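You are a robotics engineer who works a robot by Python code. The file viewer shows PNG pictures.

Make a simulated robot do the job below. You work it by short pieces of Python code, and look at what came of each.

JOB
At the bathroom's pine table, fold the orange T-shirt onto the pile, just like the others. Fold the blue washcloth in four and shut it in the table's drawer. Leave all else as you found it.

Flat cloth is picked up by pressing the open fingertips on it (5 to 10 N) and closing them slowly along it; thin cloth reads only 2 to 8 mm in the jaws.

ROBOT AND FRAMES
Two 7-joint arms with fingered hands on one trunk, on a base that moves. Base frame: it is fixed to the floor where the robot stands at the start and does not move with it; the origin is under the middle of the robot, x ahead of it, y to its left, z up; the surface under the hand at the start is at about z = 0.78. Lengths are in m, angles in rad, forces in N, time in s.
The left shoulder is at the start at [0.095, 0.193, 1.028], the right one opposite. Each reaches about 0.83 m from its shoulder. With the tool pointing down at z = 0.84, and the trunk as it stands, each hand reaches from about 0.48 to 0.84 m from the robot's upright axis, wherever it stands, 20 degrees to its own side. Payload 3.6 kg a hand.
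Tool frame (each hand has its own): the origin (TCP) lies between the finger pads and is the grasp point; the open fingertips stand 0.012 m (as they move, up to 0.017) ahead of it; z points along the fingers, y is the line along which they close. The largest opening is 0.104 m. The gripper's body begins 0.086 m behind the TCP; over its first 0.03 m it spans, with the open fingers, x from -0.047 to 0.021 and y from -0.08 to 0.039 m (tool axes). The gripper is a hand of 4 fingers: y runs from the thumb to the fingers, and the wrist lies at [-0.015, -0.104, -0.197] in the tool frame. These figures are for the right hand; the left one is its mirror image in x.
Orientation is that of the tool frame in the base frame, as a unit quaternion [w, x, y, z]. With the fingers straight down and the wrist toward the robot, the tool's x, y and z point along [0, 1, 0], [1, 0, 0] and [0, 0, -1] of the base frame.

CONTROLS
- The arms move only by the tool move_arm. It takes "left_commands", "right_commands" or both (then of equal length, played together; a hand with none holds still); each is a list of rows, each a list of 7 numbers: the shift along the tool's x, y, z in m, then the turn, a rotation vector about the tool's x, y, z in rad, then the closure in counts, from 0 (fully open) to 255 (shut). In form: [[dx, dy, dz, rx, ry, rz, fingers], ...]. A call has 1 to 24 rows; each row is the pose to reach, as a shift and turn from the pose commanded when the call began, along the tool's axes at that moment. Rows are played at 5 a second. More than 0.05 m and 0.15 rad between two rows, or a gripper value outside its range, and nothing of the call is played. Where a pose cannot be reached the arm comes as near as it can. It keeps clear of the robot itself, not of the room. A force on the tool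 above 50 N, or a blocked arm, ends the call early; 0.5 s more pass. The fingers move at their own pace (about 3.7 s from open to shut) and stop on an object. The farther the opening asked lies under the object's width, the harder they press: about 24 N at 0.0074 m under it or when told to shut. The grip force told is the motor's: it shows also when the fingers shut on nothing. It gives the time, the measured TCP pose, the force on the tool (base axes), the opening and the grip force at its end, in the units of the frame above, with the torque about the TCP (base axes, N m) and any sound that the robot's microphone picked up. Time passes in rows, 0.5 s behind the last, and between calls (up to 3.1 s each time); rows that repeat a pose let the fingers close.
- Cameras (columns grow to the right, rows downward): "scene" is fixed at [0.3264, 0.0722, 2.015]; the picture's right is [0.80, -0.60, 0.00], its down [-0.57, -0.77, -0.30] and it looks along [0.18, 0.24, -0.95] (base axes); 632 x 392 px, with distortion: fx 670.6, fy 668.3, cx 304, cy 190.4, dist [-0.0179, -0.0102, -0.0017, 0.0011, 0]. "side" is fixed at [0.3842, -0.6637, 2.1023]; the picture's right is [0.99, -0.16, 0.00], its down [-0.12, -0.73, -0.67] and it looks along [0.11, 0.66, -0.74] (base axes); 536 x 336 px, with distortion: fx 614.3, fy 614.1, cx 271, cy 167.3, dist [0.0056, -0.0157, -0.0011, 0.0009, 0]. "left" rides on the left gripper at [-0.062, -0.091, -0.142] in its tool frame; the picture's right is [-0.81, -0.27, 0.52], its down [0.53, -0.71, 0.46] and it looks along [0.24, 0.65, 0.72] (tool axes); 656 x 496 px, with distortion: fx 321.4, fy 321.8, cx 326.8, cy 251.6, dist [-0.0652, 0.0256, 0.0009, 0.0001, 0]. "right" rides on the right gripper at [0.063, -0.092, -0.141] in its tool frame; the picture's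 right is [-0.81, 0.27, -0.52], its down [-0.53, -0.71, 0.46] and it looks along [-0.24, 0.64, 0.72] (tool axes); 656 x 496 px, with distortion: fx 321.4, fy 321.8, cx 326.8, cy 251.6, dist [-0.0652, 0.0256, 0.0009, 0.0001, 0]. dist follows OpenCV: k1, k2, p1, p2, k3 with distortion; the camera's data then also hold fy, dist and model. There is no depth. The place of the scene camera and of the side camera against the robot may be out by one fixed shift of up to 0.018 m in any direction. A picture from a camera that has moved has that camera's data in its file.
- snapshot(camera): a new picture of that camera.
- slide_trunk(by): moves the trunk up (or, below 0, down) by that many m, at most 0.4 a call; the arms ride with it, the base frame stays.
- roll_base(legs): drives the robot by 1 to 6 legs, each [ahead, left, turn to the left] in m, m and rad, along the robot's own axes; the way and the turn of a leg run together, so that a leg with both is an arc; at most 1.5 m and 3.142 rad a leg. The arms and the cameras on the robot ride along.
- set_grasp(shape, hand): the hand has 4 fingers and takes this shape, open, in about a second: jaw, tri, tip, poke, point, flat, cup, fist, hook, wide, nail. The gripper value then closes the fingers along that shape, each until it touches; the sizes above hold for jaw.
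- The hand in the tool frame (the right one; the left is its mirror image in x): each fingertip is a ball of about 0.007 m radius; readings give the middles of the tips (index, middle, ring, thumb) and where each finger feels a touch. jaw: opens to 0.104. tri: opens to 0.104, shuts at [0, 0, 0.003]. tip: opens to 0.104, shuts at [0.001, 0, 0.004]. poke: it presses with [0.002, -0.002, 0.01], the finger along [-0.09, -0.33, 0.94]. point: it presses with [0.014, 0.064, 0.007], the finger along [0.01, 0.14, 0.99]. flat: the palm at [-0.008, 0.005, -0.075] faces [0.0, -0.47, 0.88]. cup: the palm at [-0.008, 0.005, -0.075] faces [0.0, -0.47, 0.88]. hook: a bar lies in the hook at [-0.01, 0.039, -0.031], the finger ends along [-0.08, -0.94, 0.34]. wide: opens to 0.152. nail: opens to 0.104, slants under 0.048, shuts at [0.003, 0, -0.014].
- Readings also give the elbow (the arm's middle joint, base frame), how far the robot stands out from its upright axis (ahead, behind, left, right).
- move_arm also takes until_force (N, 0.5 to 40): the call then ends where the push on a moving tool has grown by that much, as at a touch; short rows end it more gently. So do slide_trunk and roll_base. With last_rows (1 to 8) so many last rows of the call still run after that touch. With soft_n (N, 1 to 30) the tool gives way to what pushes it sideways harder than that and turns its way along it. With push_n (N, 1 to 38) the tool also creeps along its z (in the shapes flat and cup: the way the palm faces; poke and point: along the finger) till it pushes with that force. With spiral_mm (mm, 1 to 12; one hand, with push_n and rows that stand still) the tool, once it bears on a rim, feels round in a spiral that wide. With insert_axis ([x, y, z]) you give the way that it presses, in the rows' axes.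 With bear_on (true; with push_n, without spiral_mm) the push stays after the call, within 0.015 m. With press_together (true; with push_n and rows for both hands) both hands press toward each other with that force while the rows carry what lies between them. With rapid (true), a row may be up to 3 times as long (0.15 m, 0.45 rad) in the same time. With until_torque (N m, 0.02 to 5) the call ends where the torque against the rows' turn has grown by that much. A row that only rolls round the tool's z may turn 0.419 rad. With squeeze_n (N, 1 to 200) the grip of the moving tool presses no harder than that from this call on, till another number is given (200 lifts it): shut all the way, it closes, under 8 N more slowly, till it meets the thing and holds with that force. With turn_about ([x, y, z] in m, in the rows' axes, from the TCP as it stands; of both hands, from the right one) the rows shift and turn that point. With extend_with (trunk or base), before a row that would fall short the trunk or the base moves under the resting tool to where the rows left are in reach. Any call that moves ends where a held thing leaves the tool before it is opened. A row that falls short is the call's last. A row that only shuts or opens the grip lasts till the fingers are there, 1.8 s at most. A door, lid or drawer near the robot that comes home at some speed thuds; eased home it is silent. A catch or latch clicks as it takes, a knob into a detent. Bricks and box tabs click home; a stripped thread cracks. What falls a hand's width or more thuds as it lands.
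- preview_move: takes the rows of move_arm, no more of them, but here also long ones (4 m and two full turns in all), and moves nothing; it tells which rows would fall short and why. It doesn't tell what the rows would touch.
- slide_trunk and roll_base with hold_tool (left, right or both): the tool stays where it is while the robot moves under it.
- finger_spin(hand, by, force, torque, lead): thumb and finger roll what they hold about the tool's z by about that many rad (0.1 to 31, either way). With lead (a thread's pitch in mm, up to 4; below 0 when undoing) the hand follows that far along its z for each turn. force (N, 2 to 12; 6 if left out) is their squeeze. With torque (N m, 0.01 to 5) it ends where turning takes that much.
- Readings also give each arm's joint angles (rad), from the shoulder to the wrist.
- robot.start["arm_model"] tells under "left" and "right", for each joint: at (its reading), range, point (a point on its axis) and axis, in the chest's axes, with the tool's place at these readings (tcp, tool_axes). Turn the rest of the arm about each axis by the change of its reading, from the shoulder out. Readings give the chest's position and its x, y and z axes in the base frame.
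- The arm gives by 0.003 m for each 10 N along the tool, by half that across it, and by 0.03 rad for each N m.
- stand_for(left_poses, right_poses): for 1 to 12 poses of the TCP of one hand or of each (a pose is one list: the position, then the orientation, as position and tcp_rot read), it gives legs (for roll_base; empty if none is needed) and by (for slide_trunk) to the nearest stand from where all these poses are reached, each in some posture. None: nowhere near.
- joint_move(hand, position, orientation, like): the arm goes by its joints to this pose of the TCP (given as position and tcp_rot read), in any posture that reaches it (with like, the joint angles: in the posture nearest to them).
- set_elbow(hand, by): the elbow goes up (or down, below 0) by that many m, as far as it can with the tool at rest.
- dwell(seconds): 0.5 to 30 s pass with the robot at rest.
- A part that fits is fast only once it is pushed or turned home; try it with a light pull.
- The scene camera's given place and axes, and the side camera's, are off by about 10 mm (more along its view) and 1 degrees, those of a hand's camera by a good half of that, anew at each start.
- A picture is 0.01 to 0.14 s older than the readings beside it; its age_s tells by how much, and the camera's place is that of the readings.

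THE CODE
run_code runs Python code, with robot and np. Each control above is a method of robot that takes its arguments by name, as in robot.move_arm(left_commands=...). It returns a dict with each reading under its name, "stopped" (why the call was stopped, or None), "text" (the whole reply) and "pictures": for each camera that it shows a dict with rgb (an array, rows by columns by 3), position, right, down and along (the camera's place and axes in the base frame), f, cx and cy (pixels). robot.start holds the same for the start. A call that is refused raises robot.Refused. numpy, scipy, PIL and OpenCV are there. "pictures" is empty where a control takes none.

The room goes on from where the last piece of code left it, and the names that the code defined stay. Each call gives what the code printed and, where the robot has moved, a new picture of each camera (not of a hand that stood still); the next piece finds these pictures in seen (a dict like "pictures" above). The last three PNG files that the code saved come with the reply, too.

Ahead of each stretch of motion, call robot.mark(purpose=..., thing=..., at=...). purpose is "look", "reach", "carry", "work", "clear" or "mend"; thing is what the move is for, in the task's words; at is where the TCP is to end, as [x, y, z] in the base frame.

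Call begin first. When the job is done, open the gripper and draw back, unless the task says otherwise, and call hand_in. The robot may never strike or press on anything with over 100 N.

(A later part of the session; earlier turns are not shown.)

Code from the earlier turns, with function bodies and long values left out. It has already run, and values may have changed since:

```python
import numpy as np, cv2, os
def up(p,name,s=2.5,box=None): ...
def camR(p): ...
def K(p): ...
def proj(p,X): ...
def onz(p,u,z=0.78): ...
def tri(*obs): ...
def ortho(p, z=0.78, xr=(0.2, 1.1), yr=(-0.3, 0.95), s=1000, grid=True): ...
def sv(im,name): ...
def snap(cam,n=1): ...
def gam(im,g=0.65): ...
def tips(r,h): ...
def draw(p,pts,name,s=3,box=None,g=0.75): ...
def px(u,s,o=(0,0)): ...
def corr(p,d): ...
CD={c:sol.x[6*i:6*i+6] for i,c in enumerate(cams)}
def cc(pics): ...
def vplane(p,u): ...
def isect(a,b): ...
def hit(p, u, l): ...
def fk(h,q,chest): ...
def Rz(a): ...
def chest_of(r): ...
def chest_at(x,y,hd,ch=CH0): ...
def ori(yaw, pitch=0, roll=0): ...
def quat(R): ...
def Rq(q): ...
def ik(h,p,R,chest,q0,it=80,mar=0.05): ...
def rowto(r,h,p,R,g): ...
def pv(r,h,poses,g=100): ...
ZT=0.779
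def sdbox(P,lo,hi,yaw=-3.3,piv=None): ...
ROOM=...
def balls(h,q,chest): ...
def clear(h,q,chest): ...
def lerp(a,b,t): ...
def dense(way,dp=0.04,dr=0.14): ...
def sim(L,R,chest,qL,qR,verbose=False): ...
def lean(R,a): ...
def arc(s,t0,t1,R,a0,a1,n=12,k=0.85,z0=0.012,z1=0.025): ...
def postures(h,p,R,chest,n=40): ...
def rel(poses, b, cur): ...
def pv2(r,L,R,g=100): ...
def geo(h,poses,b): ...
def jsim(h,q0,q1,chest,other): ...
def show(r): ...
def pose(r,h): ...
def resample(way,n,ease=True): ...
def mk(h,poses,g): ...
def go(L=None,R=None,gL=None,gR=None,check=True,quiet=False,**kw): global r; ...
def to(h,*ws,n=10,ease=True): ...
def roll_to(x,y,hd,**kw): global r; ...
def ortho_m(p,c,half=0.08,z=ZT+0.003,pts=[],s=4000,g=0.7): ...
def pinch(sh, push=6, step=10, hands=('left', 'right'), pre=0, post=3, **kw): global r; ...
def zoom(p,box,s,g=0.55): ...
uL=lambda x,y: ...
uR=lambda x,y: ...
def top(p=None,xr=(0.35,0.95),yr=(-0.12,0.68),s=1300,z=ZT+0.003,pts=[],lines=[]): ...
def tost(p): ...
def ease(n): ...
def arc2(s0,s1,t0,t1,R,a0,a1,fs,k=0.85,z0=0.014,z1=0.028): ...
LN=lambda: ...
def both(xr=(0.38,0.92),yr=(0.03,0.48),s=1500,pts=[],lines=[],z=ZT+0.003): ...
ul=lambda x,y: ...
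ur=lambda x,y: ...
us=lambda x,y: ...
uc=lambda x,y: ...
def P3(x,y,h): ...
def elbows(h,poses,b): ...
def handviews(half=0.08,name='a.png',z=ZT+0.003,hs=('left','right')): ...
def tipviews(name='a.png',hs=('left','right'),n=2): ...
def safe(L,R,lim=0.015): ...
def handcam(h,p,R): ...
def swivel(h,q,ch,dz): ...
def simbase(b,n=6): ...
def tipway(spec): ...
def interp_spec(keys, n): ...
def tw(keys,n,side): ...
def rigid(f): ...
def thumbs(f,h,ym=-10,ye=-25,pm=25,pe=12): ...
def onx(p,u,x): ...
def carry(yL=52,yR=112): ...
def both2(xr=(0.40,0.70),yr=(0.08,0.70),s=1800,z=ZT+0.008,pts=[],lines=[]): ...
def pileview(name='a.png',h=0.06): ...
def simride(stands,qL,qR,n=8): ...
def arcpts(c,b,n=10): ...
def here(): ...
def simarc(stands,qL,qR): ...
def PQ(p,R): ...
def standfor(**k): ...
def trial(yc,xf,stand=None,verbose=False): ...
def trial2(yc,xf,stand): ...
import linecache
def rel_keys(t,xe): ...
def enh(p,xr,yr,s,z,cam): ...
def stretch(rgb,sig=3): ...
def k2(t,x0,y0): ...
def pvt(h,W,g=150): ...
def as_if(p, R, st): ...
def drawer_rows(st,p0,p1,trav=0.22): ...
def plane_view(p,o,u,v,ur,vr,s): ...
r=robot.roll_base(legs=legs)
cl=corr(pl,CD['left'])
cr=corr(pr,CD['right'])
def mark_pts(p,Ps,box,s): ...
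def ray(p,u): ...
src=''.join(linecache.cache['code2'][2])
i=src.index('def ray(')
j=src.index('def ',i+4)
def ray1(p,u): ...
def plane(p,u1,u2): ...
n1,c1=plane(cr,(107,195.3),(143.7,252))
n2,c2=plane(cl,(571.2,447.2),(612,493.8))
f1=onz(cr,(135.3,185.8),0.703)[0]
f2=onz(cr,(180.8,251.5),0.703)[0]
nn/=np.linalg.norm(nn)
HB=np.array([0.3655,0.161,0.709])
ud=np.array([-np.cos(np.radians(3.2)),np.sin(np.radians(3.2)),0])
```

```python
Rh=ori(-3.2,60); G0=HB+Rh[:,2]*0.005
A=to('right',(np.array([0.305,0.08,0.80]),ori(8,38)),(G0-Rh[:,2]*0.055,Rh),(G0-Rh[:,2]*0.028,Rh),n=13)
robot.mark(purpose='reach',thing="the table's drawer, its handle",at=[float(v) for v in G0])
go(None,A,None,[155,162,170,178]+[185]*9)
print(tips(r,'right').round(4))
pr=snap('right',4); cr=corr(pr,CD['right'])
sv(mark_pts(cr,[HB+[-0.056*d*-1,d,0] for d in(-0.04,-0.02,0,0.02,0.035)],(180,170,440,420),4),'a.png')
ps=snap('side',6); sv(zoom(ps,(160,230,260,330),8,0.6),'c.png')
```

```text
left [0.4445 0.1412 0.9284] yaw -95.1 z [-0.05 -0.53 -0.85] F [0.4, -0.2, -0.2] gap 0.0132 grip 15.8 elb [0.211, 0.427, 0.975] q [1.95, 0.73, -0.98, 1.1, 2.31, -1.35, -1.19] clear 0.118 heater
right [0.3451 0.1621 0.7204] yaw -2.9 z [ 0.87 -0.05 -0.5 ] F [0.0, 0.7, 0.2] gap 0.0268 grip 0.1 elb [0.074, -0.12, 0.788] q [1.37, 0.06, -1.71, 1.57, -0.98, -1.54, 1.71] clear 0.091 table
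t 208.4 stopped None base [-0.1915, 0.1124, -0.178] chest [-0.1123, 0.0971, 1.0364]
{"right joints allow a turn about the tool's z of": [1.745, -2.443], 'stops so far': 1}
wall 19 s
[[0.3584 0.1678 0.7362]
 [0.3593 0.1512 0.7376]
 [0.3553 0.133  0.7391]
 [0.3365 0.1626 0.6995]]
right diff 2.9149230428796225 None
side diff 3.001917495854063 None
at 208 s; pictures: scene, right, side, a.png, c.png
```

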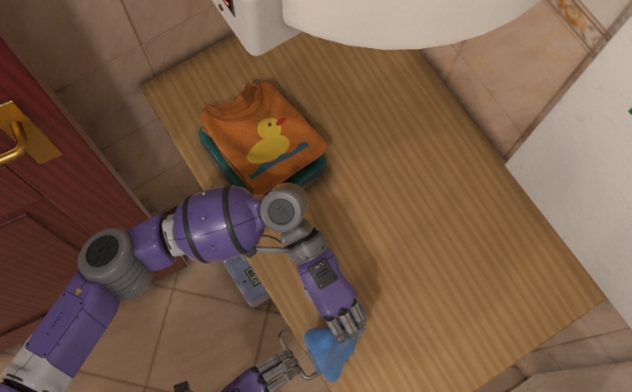

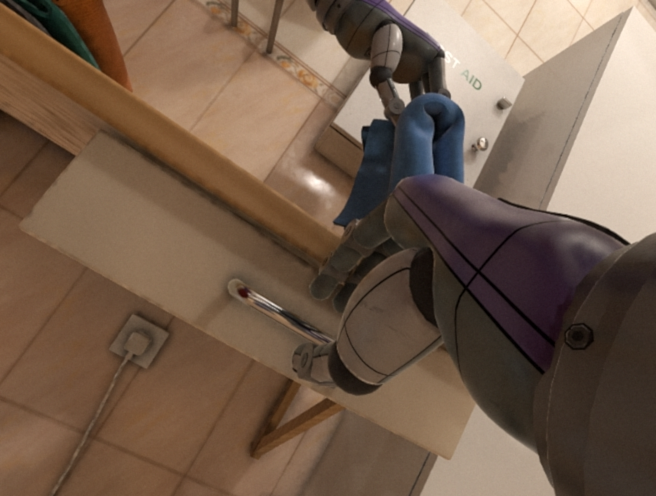

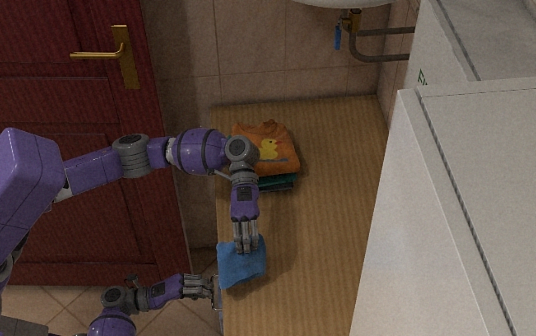

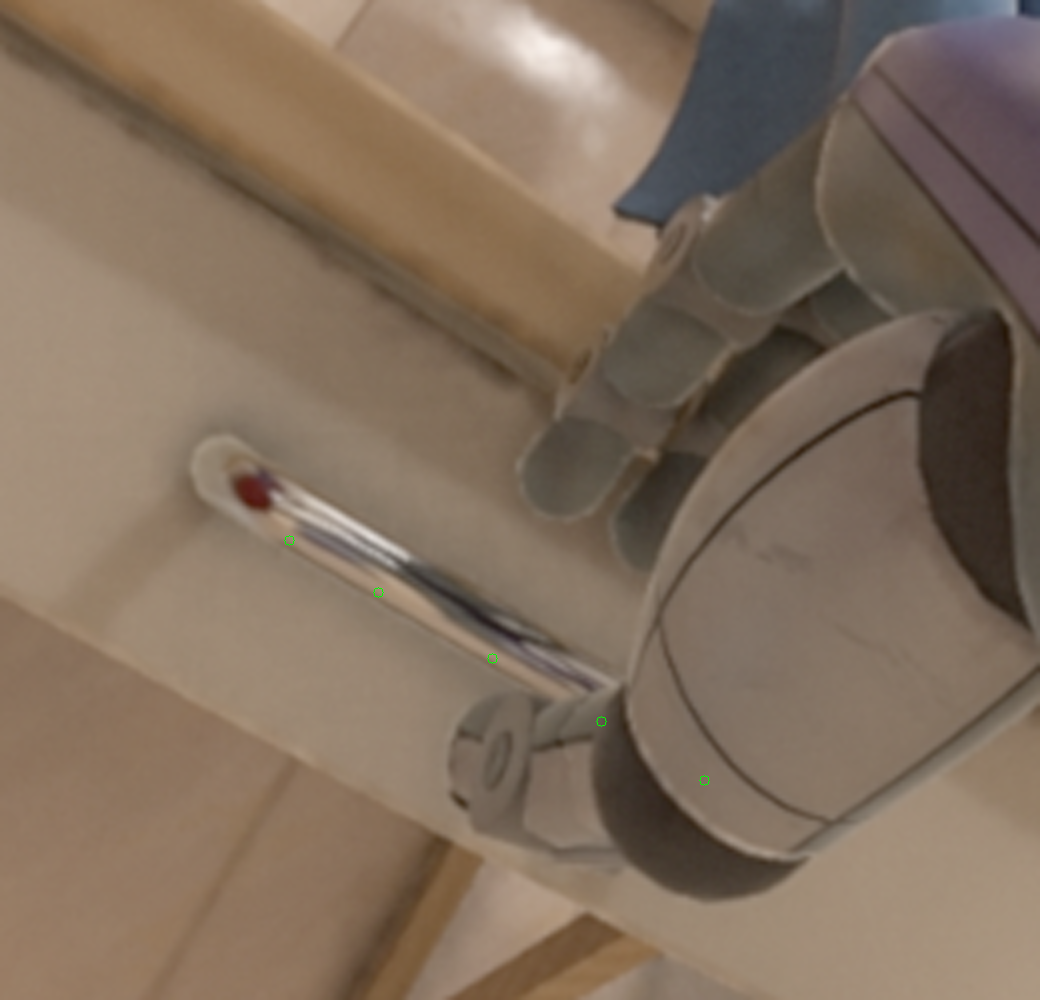

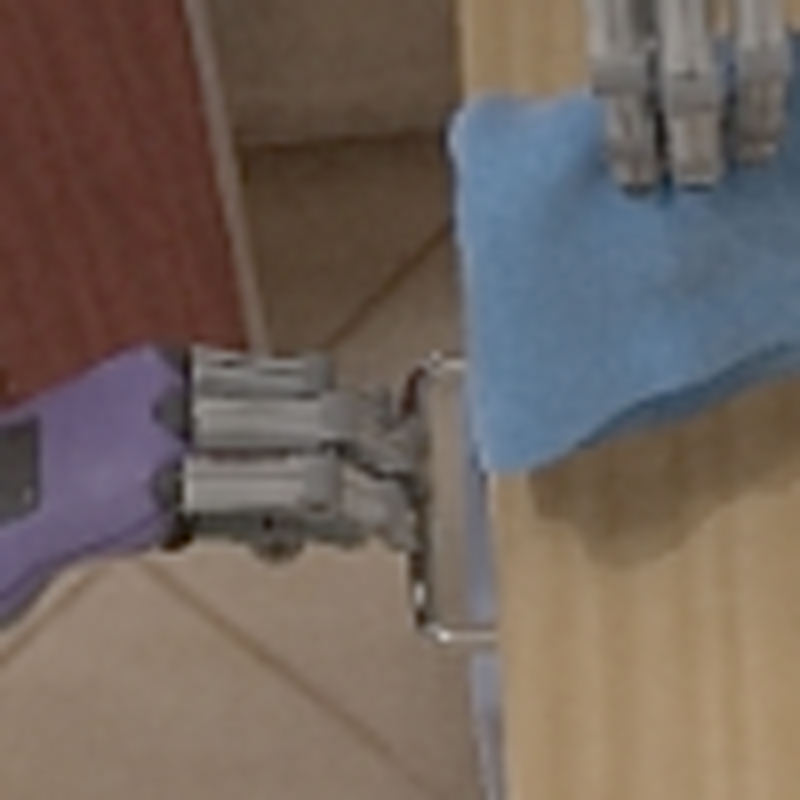

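```python
HB=np.array([0.3635,0.161,0.7135]); G0=HB+Rh[:,2]*0.006
A=to('right',(G0,Rh),n=4)
go(None,A,None,[188,190,192,192],until_force=6)
if r['stopped'] is None:
    go(None,[pose(r,'right')]*2,None,255,check=False,squeeze_n=20)
print(r['right_fingertips'],tips(r,'right').round(4)); print([l for l in r['text'].split('\n') if 'touch' in l or 'sound' in l])
pr=snap('right',4); sv(zoom(pr,(180,170,440,420),4,0.6),'a.png')
```

```text
left [0.4446 0.1412 0.9283] yaw -95.1 z [-0.05 -0.53 -0.85] F [0.2, 0.1, 0.0] gap 0.0132 grip 16.0 elb [0.211, 0.427, 0.975] q [1.95, 0.73, -0.98, 1.1, 2.31, -1.35, -1.19] clear 0.117 heater
right [0.3689 0.1608 0.7108] yaw -3.5 z [ 0.86 -0.05 -0.5 ] F [0.8, 1.1, 0.2] gap 0.0253 grip 0.1 elb [0.077, -0.114, 0.79] q [1.38, 0.04, -1.69, 1.48, -0.97, -1.48, 1.76] clear 0.067 table
t 209.9 stopped None base [-0.1915, 0.1124, -0.178] chest [-0.1123, 0.0971, 1.0364]
{"right joints allow a turn about the tool's z of": [1.745, -2.443], 'stops so far': 1}
wall 8 s
left [0.4451 0.1412 0.928 ] yaw -95.1 z [-0.05 -0.53 -0.85] F [0.4, -0.1, -0.2] gap 0.0132 grip 15.8 elb [0.211, 0.427, 0.975] q [1.95, 0.73, -0.98, 1.1, 2.31, -1.35, -1.19] clear 0.118 heater
right [0.3704 0.1605 0.7077] yaw -3.1 z [ 0.86 -0.05 -0.51] F [4.5, 1.6, 0.0] gap 0.0016 grip 19.4 elb [0.077, -0.114, 0.79] q [1.38, 0.04, -1.69, 1.47, -0.97, -1.47, 1.76] clear 0.066 table
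t 211.8 stopped None base [-0.1915, 0.1124, -0.178] chest [-0.1117, 0.0971, 1.0363]
{'left_mean force': [0.41, -0.03, -0.13], 'right_mean force': [2.16, 1.2, 0.05], 'right_touch': [[0.0058, 0.0023, -0.0043], [-0.0097, 0.0011, -0.0029], [-0.0277, 0.0031, -0.0036], [0.001, -0.0046, -0.0044]], "right joints allow a turn about the tool's z of": [1.745, -2.443], 'stops so far': 1}
wall 11 s
[[0.0053, 0.0033, 0.0033], [-0.0092, 0.002, 0.002], [-0.0279, 0.0036, 0.001], [0.0002, -0.0058, 0.0021]] [[0.3752 0.1655 0.7089]
 [0.3726 0.1512 0.7084]
 [0.3716 0.1325 0.7103]
 [0.3693 0.1608 0.7016]]
['right_touch: [[0.0058, 0.0023, -0.0043], [-0.0097, 0.0011, -0.0029], [-0.0277, 0.0031, -0.0036], [0.001, -0.0046, -0.0044]]']
right diff 4.417861182140047 None
at 212 s; pictures: scene, right, side, a.png
```

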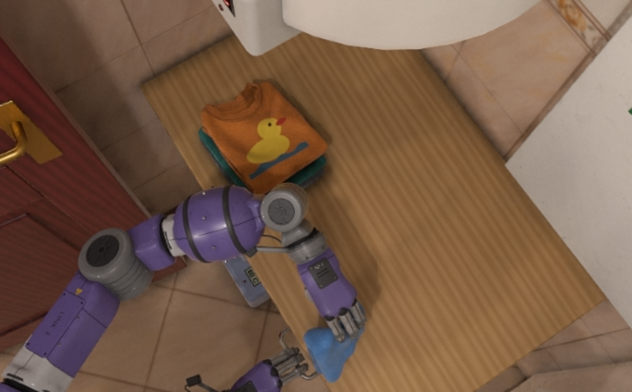

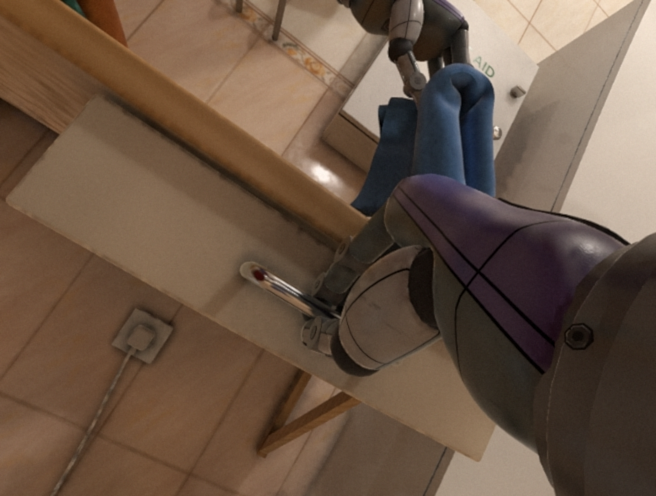

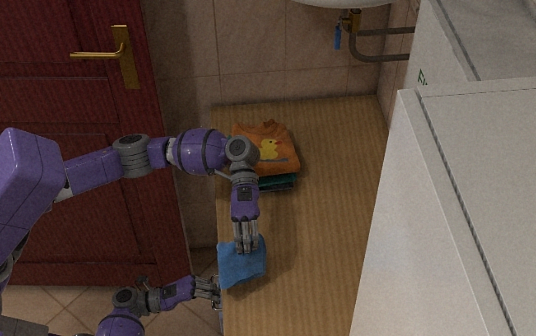

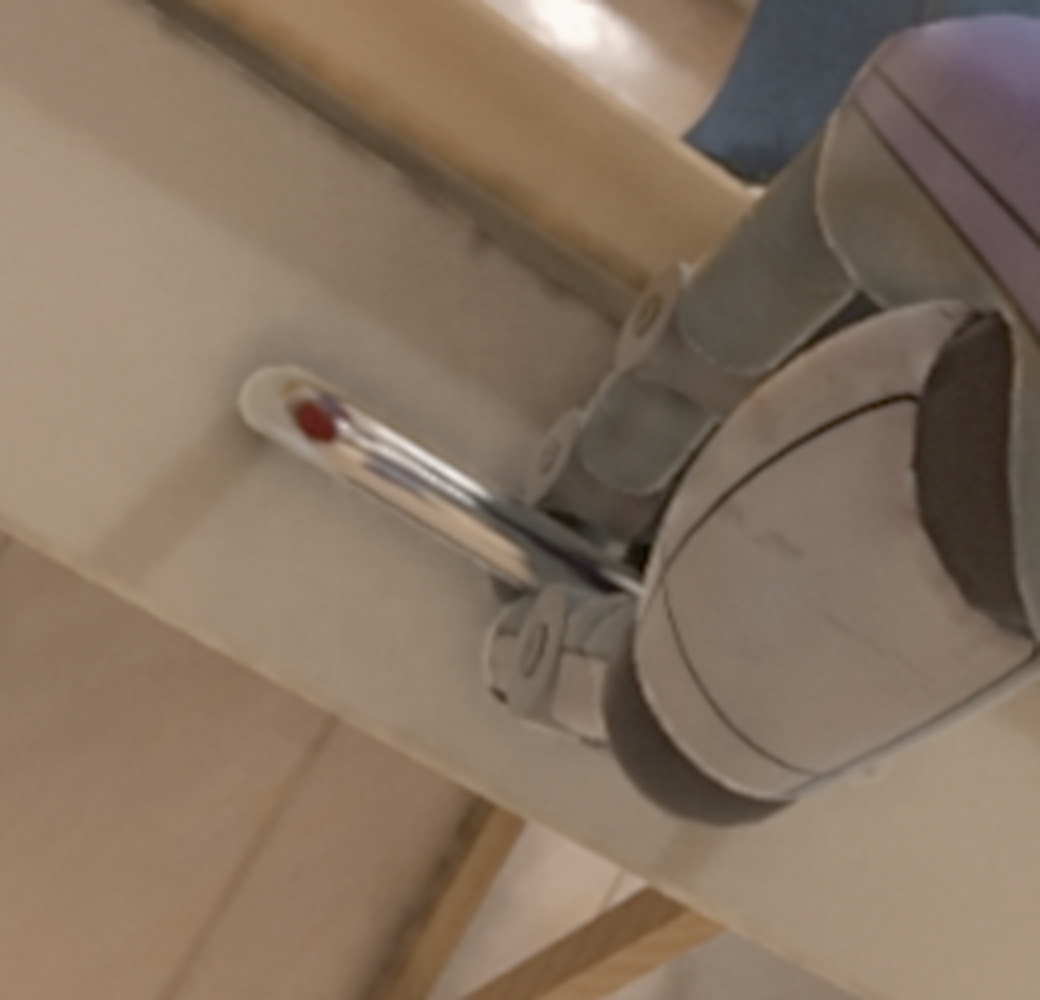

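```python
p0,Q0=pose(r,'right'); P_SHUT=p0.copy()
robot.mark(purpose='work',thing="the table's drawer: pull it open",at=[float(v) for v in p0+ud*0.2])
go(None,[(p0+ud*s,Q0) for s in(0.004,0.01,0.018)],until_force=22)
print([l for l in r['text'].split('\n') if 'touch' in l or 'sound' in l or 'heard' in l])
if r['stopped'] is None and abs(r['right_force'][0])<15:
    go(None,[(p0+ud*(0.018+0.172*f),Q0) for f in ease(10)],soft_n=8)
    print([l for l in r['text'].split('\n') if 'touch' in l or 'sound' in l or 'heard' in l])
```

```text
left [0.4451 0.1412 0.9279] yaw -95.1 z [-0.05 -0.53 -0.85] F [0.3, -0.1, -0.3] gap 0.0132 grip 16.2 elb [0.211, 0.427, 0.975] q [1.95, 0.73, -0.98, 1.1, 2.31, -1.35, -1.19] clear 0.118 heater
right [0.3529 0.1615 0.7077] yaw -3.1 z [ 0.86 -0.05 -0.51] F [4.9, 1.4, -0.9] gap 0.0014 grip 19.9 elb [0.071, -0.117, 0.785] q [1.35, 0.05, -1.7, 1.52, -0.99, -1.5, 1.74] clear 0.084 table
t 212.9 stopped None base [-0.1915, 0.1124, -0.178] chest [-0.1117, 0.0971, 1.0363]
{'right_touch': [[0.0053, 0.0023, -0.0043], [-0.0105, 0.001, -0.0022], [-0.0268, 0.0026, -0.0044], [0.0013, -0.0053, -0.0054]], "right joints allow a turn about the tool's z of": [1.745, -2.618], 'stops so far': 1}
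wall 6 s
['right_touch: [[0.0053, 0.0023, -0.0043], [-0.0105, 0.001, -0.0022], [-0.0268, 0.0026, -0.0044], [0.0013, -0.0053, -0.0054]]']
left [0.4449 0.1411 0.9281] yaw -95.1 z [-0.05 -0.53 -0.85] F [0.4, -0.1, -0.1] gap 0.0132 grip 16.4 elb [0.211, 0.427, 0.975] q [1.95, 0.73, -0.98, 1.1, 2.31, -1.35, -1.19] clear 0.118 heater
right [0.1809 0.1711 0.7071] yaw -3.2 z [ 0.86 -0.05 -0.51] F [4.8, 0.2, 0.2] gap 0.0014 grip 19.5 elb [-0.008, -0.118, 0.737] q [1.07, 0.09, -1.87, 1.82, -1.31, -1.78, 1.52] clear 0.256 table
t 215.4 stopped None base [-0.1915, 0.1124, -0.178] chest [-0.1119, 0.097, 1.0363]
{'right_touch': [[0.0069, 0.0034, -0.0028], [-0.0114, 0.0018, -0.0048], [-0.0291, 0.0028, -0.0041], [0.0013, -0.0048, -0.0042]], "right joints allow a turn about the tool's z of": [1.396, -3.142], 'stops so far': 1}
wall 13 s
['right_touch: [[0.0069, 0.0034, -0.0028], [-0.0114, 0.0018, -0.0048], [-0.0291, 0.0028, -0.0041], [0.0013, -0.0048, -0.0042]]']
at 215 s; pictures: scene, right, side
```

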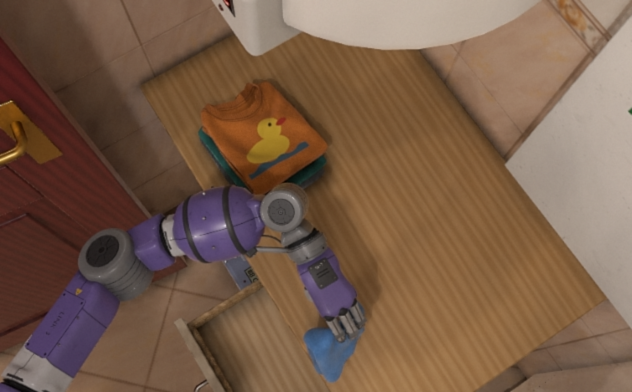

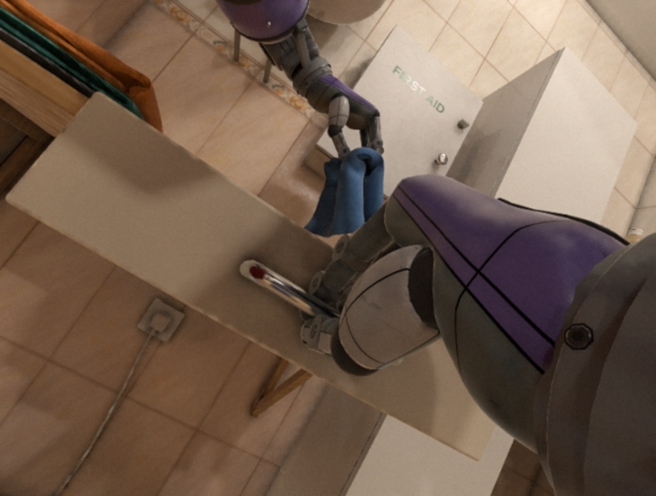

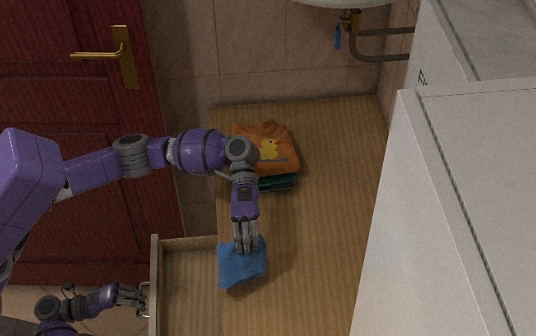

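```python
pl=snap('left',3); pr=snap('right',3); ps=snap('side',6); psc=snap('scene',3)
cl=corr(pl,CD['left']); cr=corr(pr,CD['right']); cs=corr(ps,CD['side']); cc_=corr(psc,CD['scene'])
sv(gam(cv2.resize(pl['rgb'],None,fx=1.6,fy=1.6),0.7),'a.png')
sv(np.concatenate([zoom(psc,(160,262,380,392),5,0.55)[:650],zoom(ps,(130,206,290,336),5,0.55)[:650]],1),'b.png')
sv(zoom(pr,(280,110,420,260),7,0.55),'c.png')
```

```text
left diff 4.038793068122214 None
right diff 2.331704448596905 None
side diff 2.9936755952380953 None
scene diff 0.8401643093946439 None
at 215 s; pictures: a.png, b.png, c.png
```

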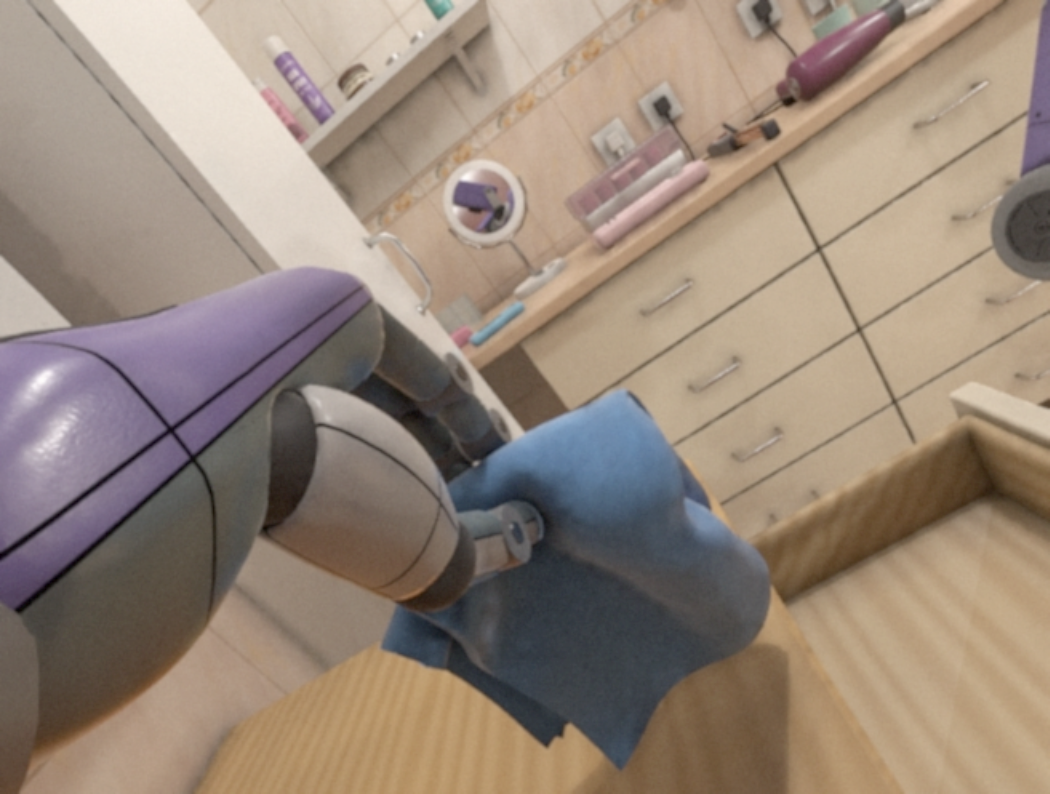

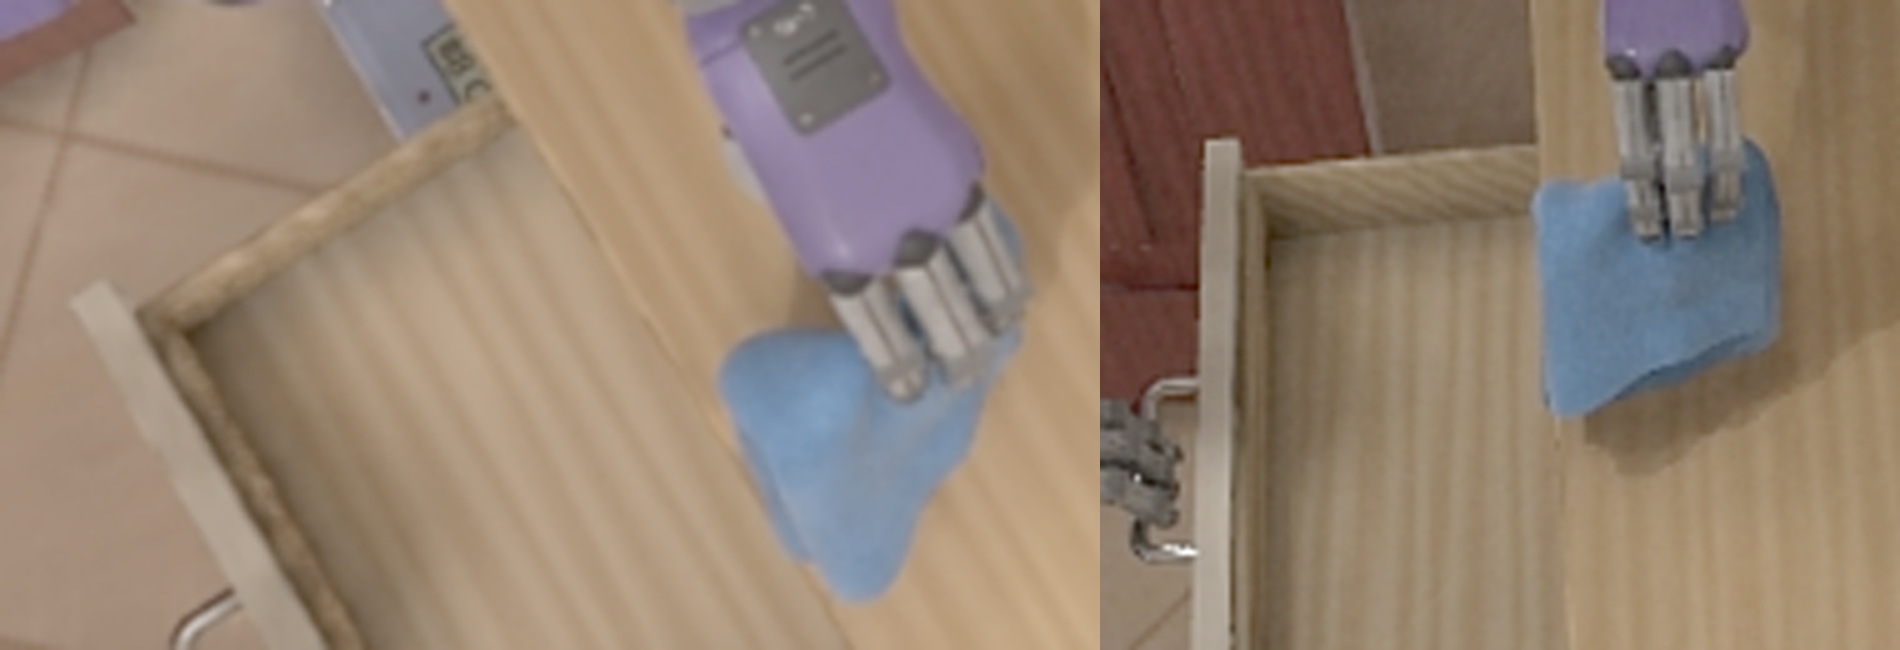

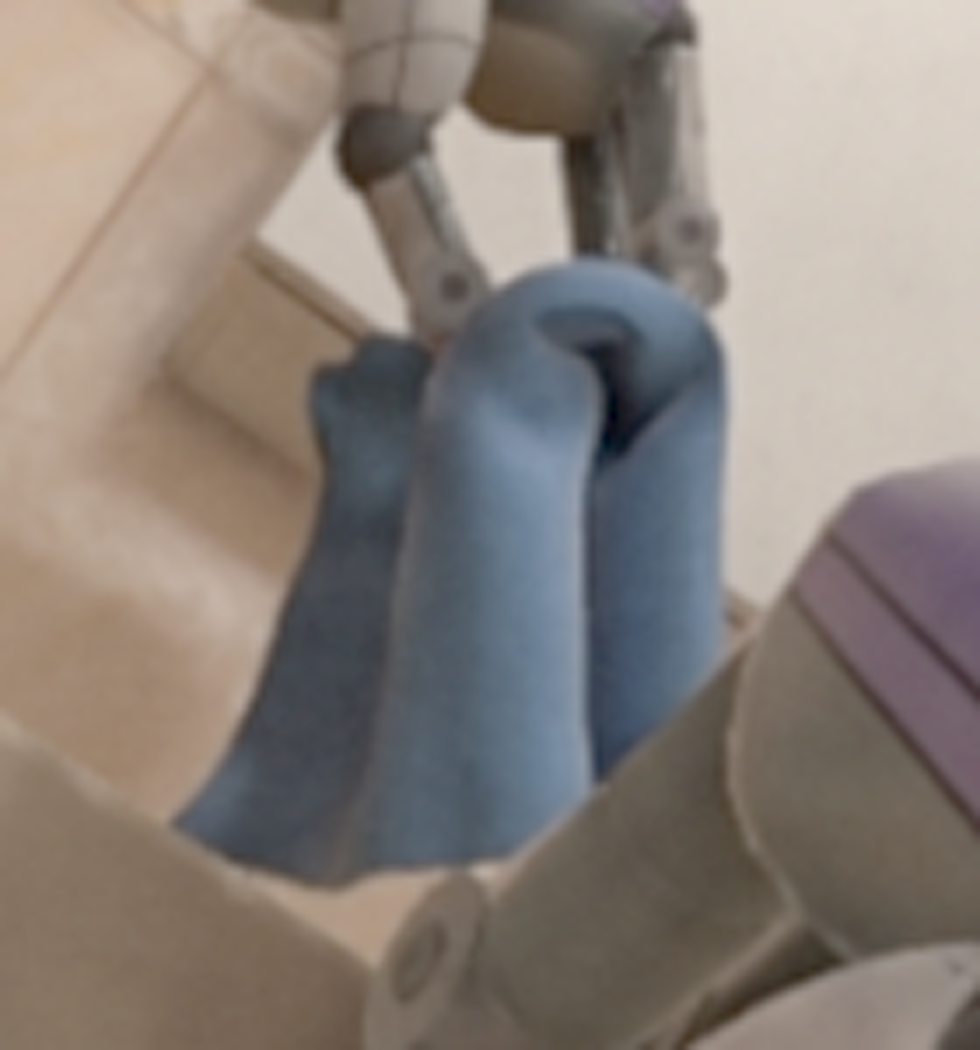

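```python
o=np.array([-0.4,-0.4])
print('floor LF',tri((cc_,o+(198,329)),(cs,o+(164,254))))
print('top LF',tri((cc_,o+(193.6,325.6)),(cs,o+(161,242.4))))
for z in(0.675,0.68,0.685): print(z,'floor RF',onz(cl,(993/1.6,492/1.6),z).round(3),onz(cl,(790/1.6,600/1.6),z).round(3))
for z in(0.735,0.745): print(z,'top RF',onz(cl,(970/1.6,420/1.6),z).round(3))
print('outer far corner',tri((cl,(389.4,480)),(cr,(305,228.3))))
print('spine far end',tri((cl,(385/1.6,648/1.6)),(cr,(280+360/7,110+345/7))))
print('top leaf near corner',tri((cs,o+(130+(1565-1100)/5,206+415/5)),(cc_,o+(160+862/5,262+600/5))))
print('spine near end',tri((cs,o+(130+(1540-1100)/5,206+195/5)),(cc_,o+(160+728/5,262+365/5))))
print('top leaf far corner',tri((cs,o+(130+(1775-1100)/5,206+345/5)),(cl,(549/1.6,745/1.6))))
print(r['left_position'])
```

```text
floor LF (array([0.244 , 0.3164, 0.6894]), [array([-0.4,  0.3]), array([ 0.4, -0. ])])
top LF (array([0.2437, 0.317 , 0.7441]), [array([-0.5,  0.4]), array([ 0.5, -0.1])])
0.675 floor RF [[0.223 0.002 0.675]] [[ 0.375 -0.007  0.675]]
0.68 floor RF [[0.226 0.007 0.68 ]] [[ 0.375 -0.002  0.68 ]]
0.685 floor RF [[0.229 0.011 0.685]] [[0.375 0.002 0.685]]
0.735 top RF [[0.218 0.001 0.735]]
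0.745 top RF [[0.224 0.012 0.745]]
outer far corner (array([0.474 , 0.149 , 0.8119]), [array([0.3, 1.9]), array([0.7, 0. ])])
spine far end (array([0.4869, 0.1711, 0.9295]), [array([ 0.1, -3. ]), array([-0.8,  0.1])])
top leaf near corner (array([0.3894, 0.0786, 0.8577]), [array([ 0.3, -0. ]), array([-0.3,  0.2])])
spine near end (array([0.3934, 0.1645, 0.9133]), [array([ 1.2, -0.3]), array([-1.3,  1.1])])
top leaf far corner (array([0.4987, 0.1263, 0.8173]), [array([ 1.6, -1. ]), array([ 5.8, -3.6])])
[0.4449, 0.1411, 0.9281]
at 215 s; pictures: none, as the robot has not moved
```

```python
p1,Q1=pose(r,'right')
robot.mark(purpose='work',thing="the table's drawer: pull it open",at=[float(v) for v in p1+ud*0.04])
go(None,[(p1+ud*s,Q1) for s in(0.008,0.018,0.029,0.04)],until_force=14)
print('open',(np.array(r['right_position'])-P_SHUT)@ud)
ZD=0.686
def D(y,z,p,dx=0): return (np.array([0.288+0.056*(y-0.16)+dx,y,z]),ori(-93.2,p))
LAY=[(np.array([0.36,0.115,0.925]),ori(-94,32)),D(0.095,0.895,32,0.008),D(0.095,0.83,32),D(0.11,0.806,32),D(0.145,0.785,29),D(0.18,0.755,23),D(0.205,0.725,17),D(0.212,0.711,14)]
L=to('left',*LAY,n=20)
w,_,_=sim(L,None,chest_of(r),r['left_joint angles'],r['right_joint angles'],True); print(w); print(pvt('left',L,255))
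```

```text
left [0.4449 0.1412 0.9281] yaw -95.1 z [-0.05 -0.53 -0.85] F [0.1, -0.1, -0.2] gap 0.0132 grip 15.8 elb [0.211, 0.427, 0.975] q [1.95, 0.72, -0.98, 1.1, 2.31, -1.35, -1.19] clear 0.118 heater
right [0.141  0.1733 0.7071] yaw -3.1 z [ 0.86 -0.05 -0.51] F [5.1, 1.3, -0.2] gap 0.0014 grip 19.9 elb [-0.051, -0.117, 0.722] q [0.93, 0.12, -1.85, 1.84, -1.46, -1.75, 1.47] clear 0.295 table
t 217.4 stopped None base [-0.1915, 0.1124, -0.178] chest [-0.112, 0.0972, 1.0365]
{'right_touch': [[0.0066, 0.0027, -0.0042], [-0.0108, 0.0018, -0.0039], [-0.0282, 0.0019, -0.0052], [0.0016, -0.0051, -0.0044]], "right joints allow a turn about the tool's z of": [1.222, -3.665], 'stops so far': 1}
wall 14 s
open 0.22975682656725896
0  l e0.000 elb[0.21 0.44 0.97] q[ 1.9  0.8 -1.   1.2  2.3 -1.3 -1.2] heater 0.125 table 0.295 arms 0.204
1  l e0.000 elb[0.2  0.45 0.97] q[ 1.9  0.8 -1.   1.3  2.3 -1.3 -1.1] door 0.120 table 0.295 arms 0.204
2  l e0.000 elb[0.19 0.46 0.97] q[ 1.9  0.8 -1.   1.4  2.3 -1.2 -1.1] door 0.111 table 0.295 arms 0.204
3  l e0.000 elb[0.18 0.47 0.96] q[ 1.9  0.9 -1.   1.5  2.3 -1.2 -1. ] door 0.102 table 0.295 arms 0.204
4  l e0.000 elb[0.18 0.48 0.96] q[ 1.8  0.9 -1.   1.6  2.3 -1.1 -1. ] door 0.093 table 0.295 arms 0.204
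5  l e0.000 elb[0.17 0.49 0.96] q[ 1.8  1.  -1.   1.7  2.3 -1.  -1. ] door 0.085 table 0.295 arms 0.204
6  l e0.000 elb[0.16 0.5  0.96] q[ 1.8  1.  -1.   1.8  2.3 -1.  -0.9] door 0.077 table 0.295 arms 0.204
7  l e0.000 elb[0.15 0.51 0.96] q[ 1.7  1.  -1.   1.9  2.2 -0.9 -0.9] door 0.070 table 0.295 arms 0.204
8  l e0.000 elb[0.14 0.51 0.95] q[ 1.7  1.1 -1.   2.   2.2 -0.8 -0.9] door 0.066 table 0.295 arms 0.204
9  l e0.000 elb[0.14 0.51 0.94] q[ 1.6  1.1 -1.   2.   2.2 -0.8 -1. ] door 0.066 table 0.295 arms 0.204
10  l e0.000 elb[0.13 0.51 0.93] q[ 1.6  1.1 -1.   2.   2.2 -0.8 -1. ] door 0.066 table 0.295 arms 0.195
11  l e0.000 elb[0.12 0.52 0.93] q[ 1.5  1.1 -1.   1.9  2.2 -0.8 -1.1] door 0.064 table 0.295 arms 0.185
12  l e0.000 elb[0.11 0.52 0.93] q[ 1.5  1.1 -1.   1.9  2.3 -0.8 -1.2] door 0.058 table 0.295 arms 0.186
13  l e0.000 elb[0.11 0.53 0.93] q[ 1.5  1.1 -1.   1.9  2.3 -0.8 -1.2] door 0.053 table 0.295 arms 0.192
14  l e0.000 elb[0.1  0.54 0.93] q[ 1.5  1.2 -1.   1.9  2.3 -0.8 -1.2] door 0.050 table 0.295 arms 0.195
15  l e0.000 elb[0.1  0.54 0.94] q[ 1.4  1.2 -1.   1.9  2.2 -0.9 -1.2] door 0.047 table 0.295 arms 0.197
16  l e0.000 elb[0.1  0.54 0.94] q[ 1.4  1.2 -1.1  1.9  2.2 -0.9 -1.2] door 0.046 table 0.295 arms 0.196
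17  l e0.000 elb[0.09 0.54 0.94] q[ 1.4  1.2 -1.1  1.8  2.2 -0.9 -1.2] door 0.045 table 0.295 arms 0.195
18  l e0.000 elb[0.09 0.54 0.94] q[ 1.5  1.2 -1.1  1.8  2.1 -0.9 -1.2] door 0.045 table 0.295 arms 0.194
19  l e0.000 elb[0.1  0.54 0.94] q[ 1.5  1.2 -1.1  1.8  2.1 -0.9 -1.2] door 0.046 table 0.295 arms 0.193
{'errL': 0, 'errR': 0, 'room': (np.float64(0.045), 'left door', 17), 'arms': np.float64(0.185)}
every row is in reach
at 218 s; pictures: scene, right, side
```

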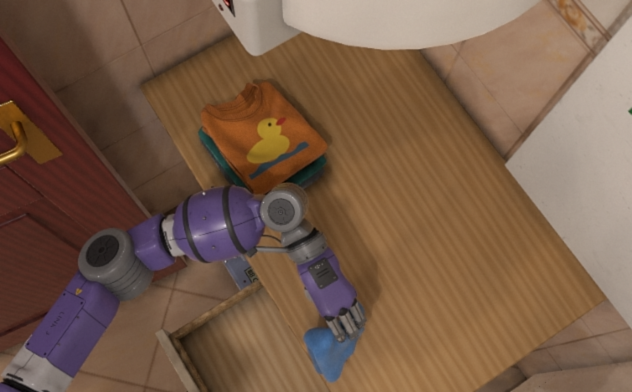

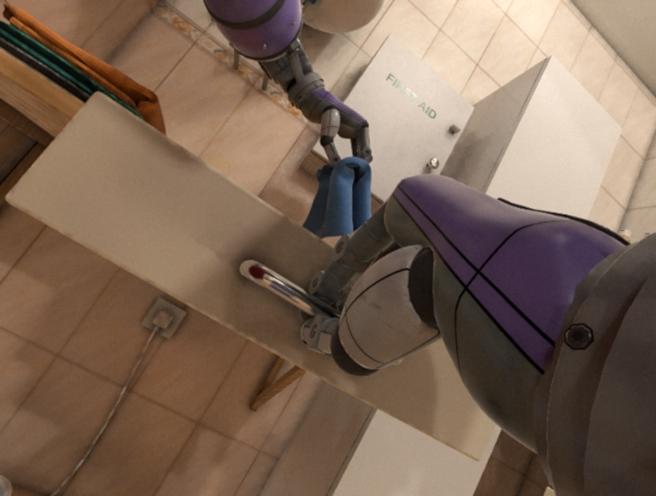

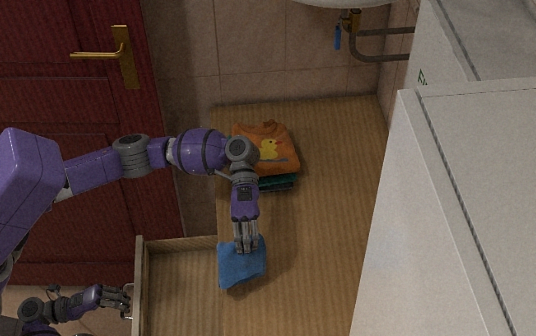

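```python
L=to('left',(np.array([0.36,0.115,0.925]),ori(-94,32)),D(0.09,0.895,33,0.008),D(0.09,0.835,34),D(0.105,0.808,34),D(0.135,0.791,32),D(0.16,0.775,29),n=18)
robot.mark(purpose='carry',thing='folded blue washcloth into the drawer',at=[0.291,0.212,0.711])
safe(L,None); go(L,None)
pl=snap('left',3); ps=snap('side',6); psc=snap('scene',3)
sv(zoom(pl,(160,150,560,496),3,0.6),'a.png')
sv(np.concatenate([zoom(psc,(160,262,360,392),5,0.55)[:650],zoom(ps,(120,206,250,336),5,0.55)[:650]],1),'b.png')
```

```text
{'errL': 0, 'errR': 0, 'room': (0.05, 'left door', 17), 'arms': np.float64(0.182)}
left [0.2883 0.1605 0.7744] yaw -93.2 z [-0.03 -0.48 -0.87] F [0.4, -0.5, -0.4] gap 0.013 grip 16.2 elb [0.097, 0.536, 0.929] q [1.4, 1.16, -0.99, 1.88, 2.31, -0.85, -1.3] clear 0.050 door
right [0.1407 0.1733 0.7072] yaw -3.1 z [ 0.86 -0.05 -0.51] F [4.6, 1.7, -1.1] gap 0.0014 grip 20.1 elb [-0.051, -0.117, 0.722] q [0.93, 0.12, -1.85, 1.85, -1.46, -1.75, 1.47] clear 0.295 table
t 221.6 stopped None base [-0.1915, 0.1124, -0.178] chest [-0.1118, 0.0971, 1.0362]
{'right_touch': [[0.008, 0.0015, -0.0036], [-0.0107, 0.0018, -0.0044], [-0.0285, 0.0033, -0.0052], [0.0013, -0.0053, -0.0049]], "left joints allow a turn about the tool's z of": [2.618, -0.524], 'stops so far': 1}
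wall 31 s
left diff 3.969924026357199 None
side diff 3.0031890399194503 None
scene diff 0.8417183329027814 None
at 222 s; pictures: scene, left, side, a.png, b.png
```

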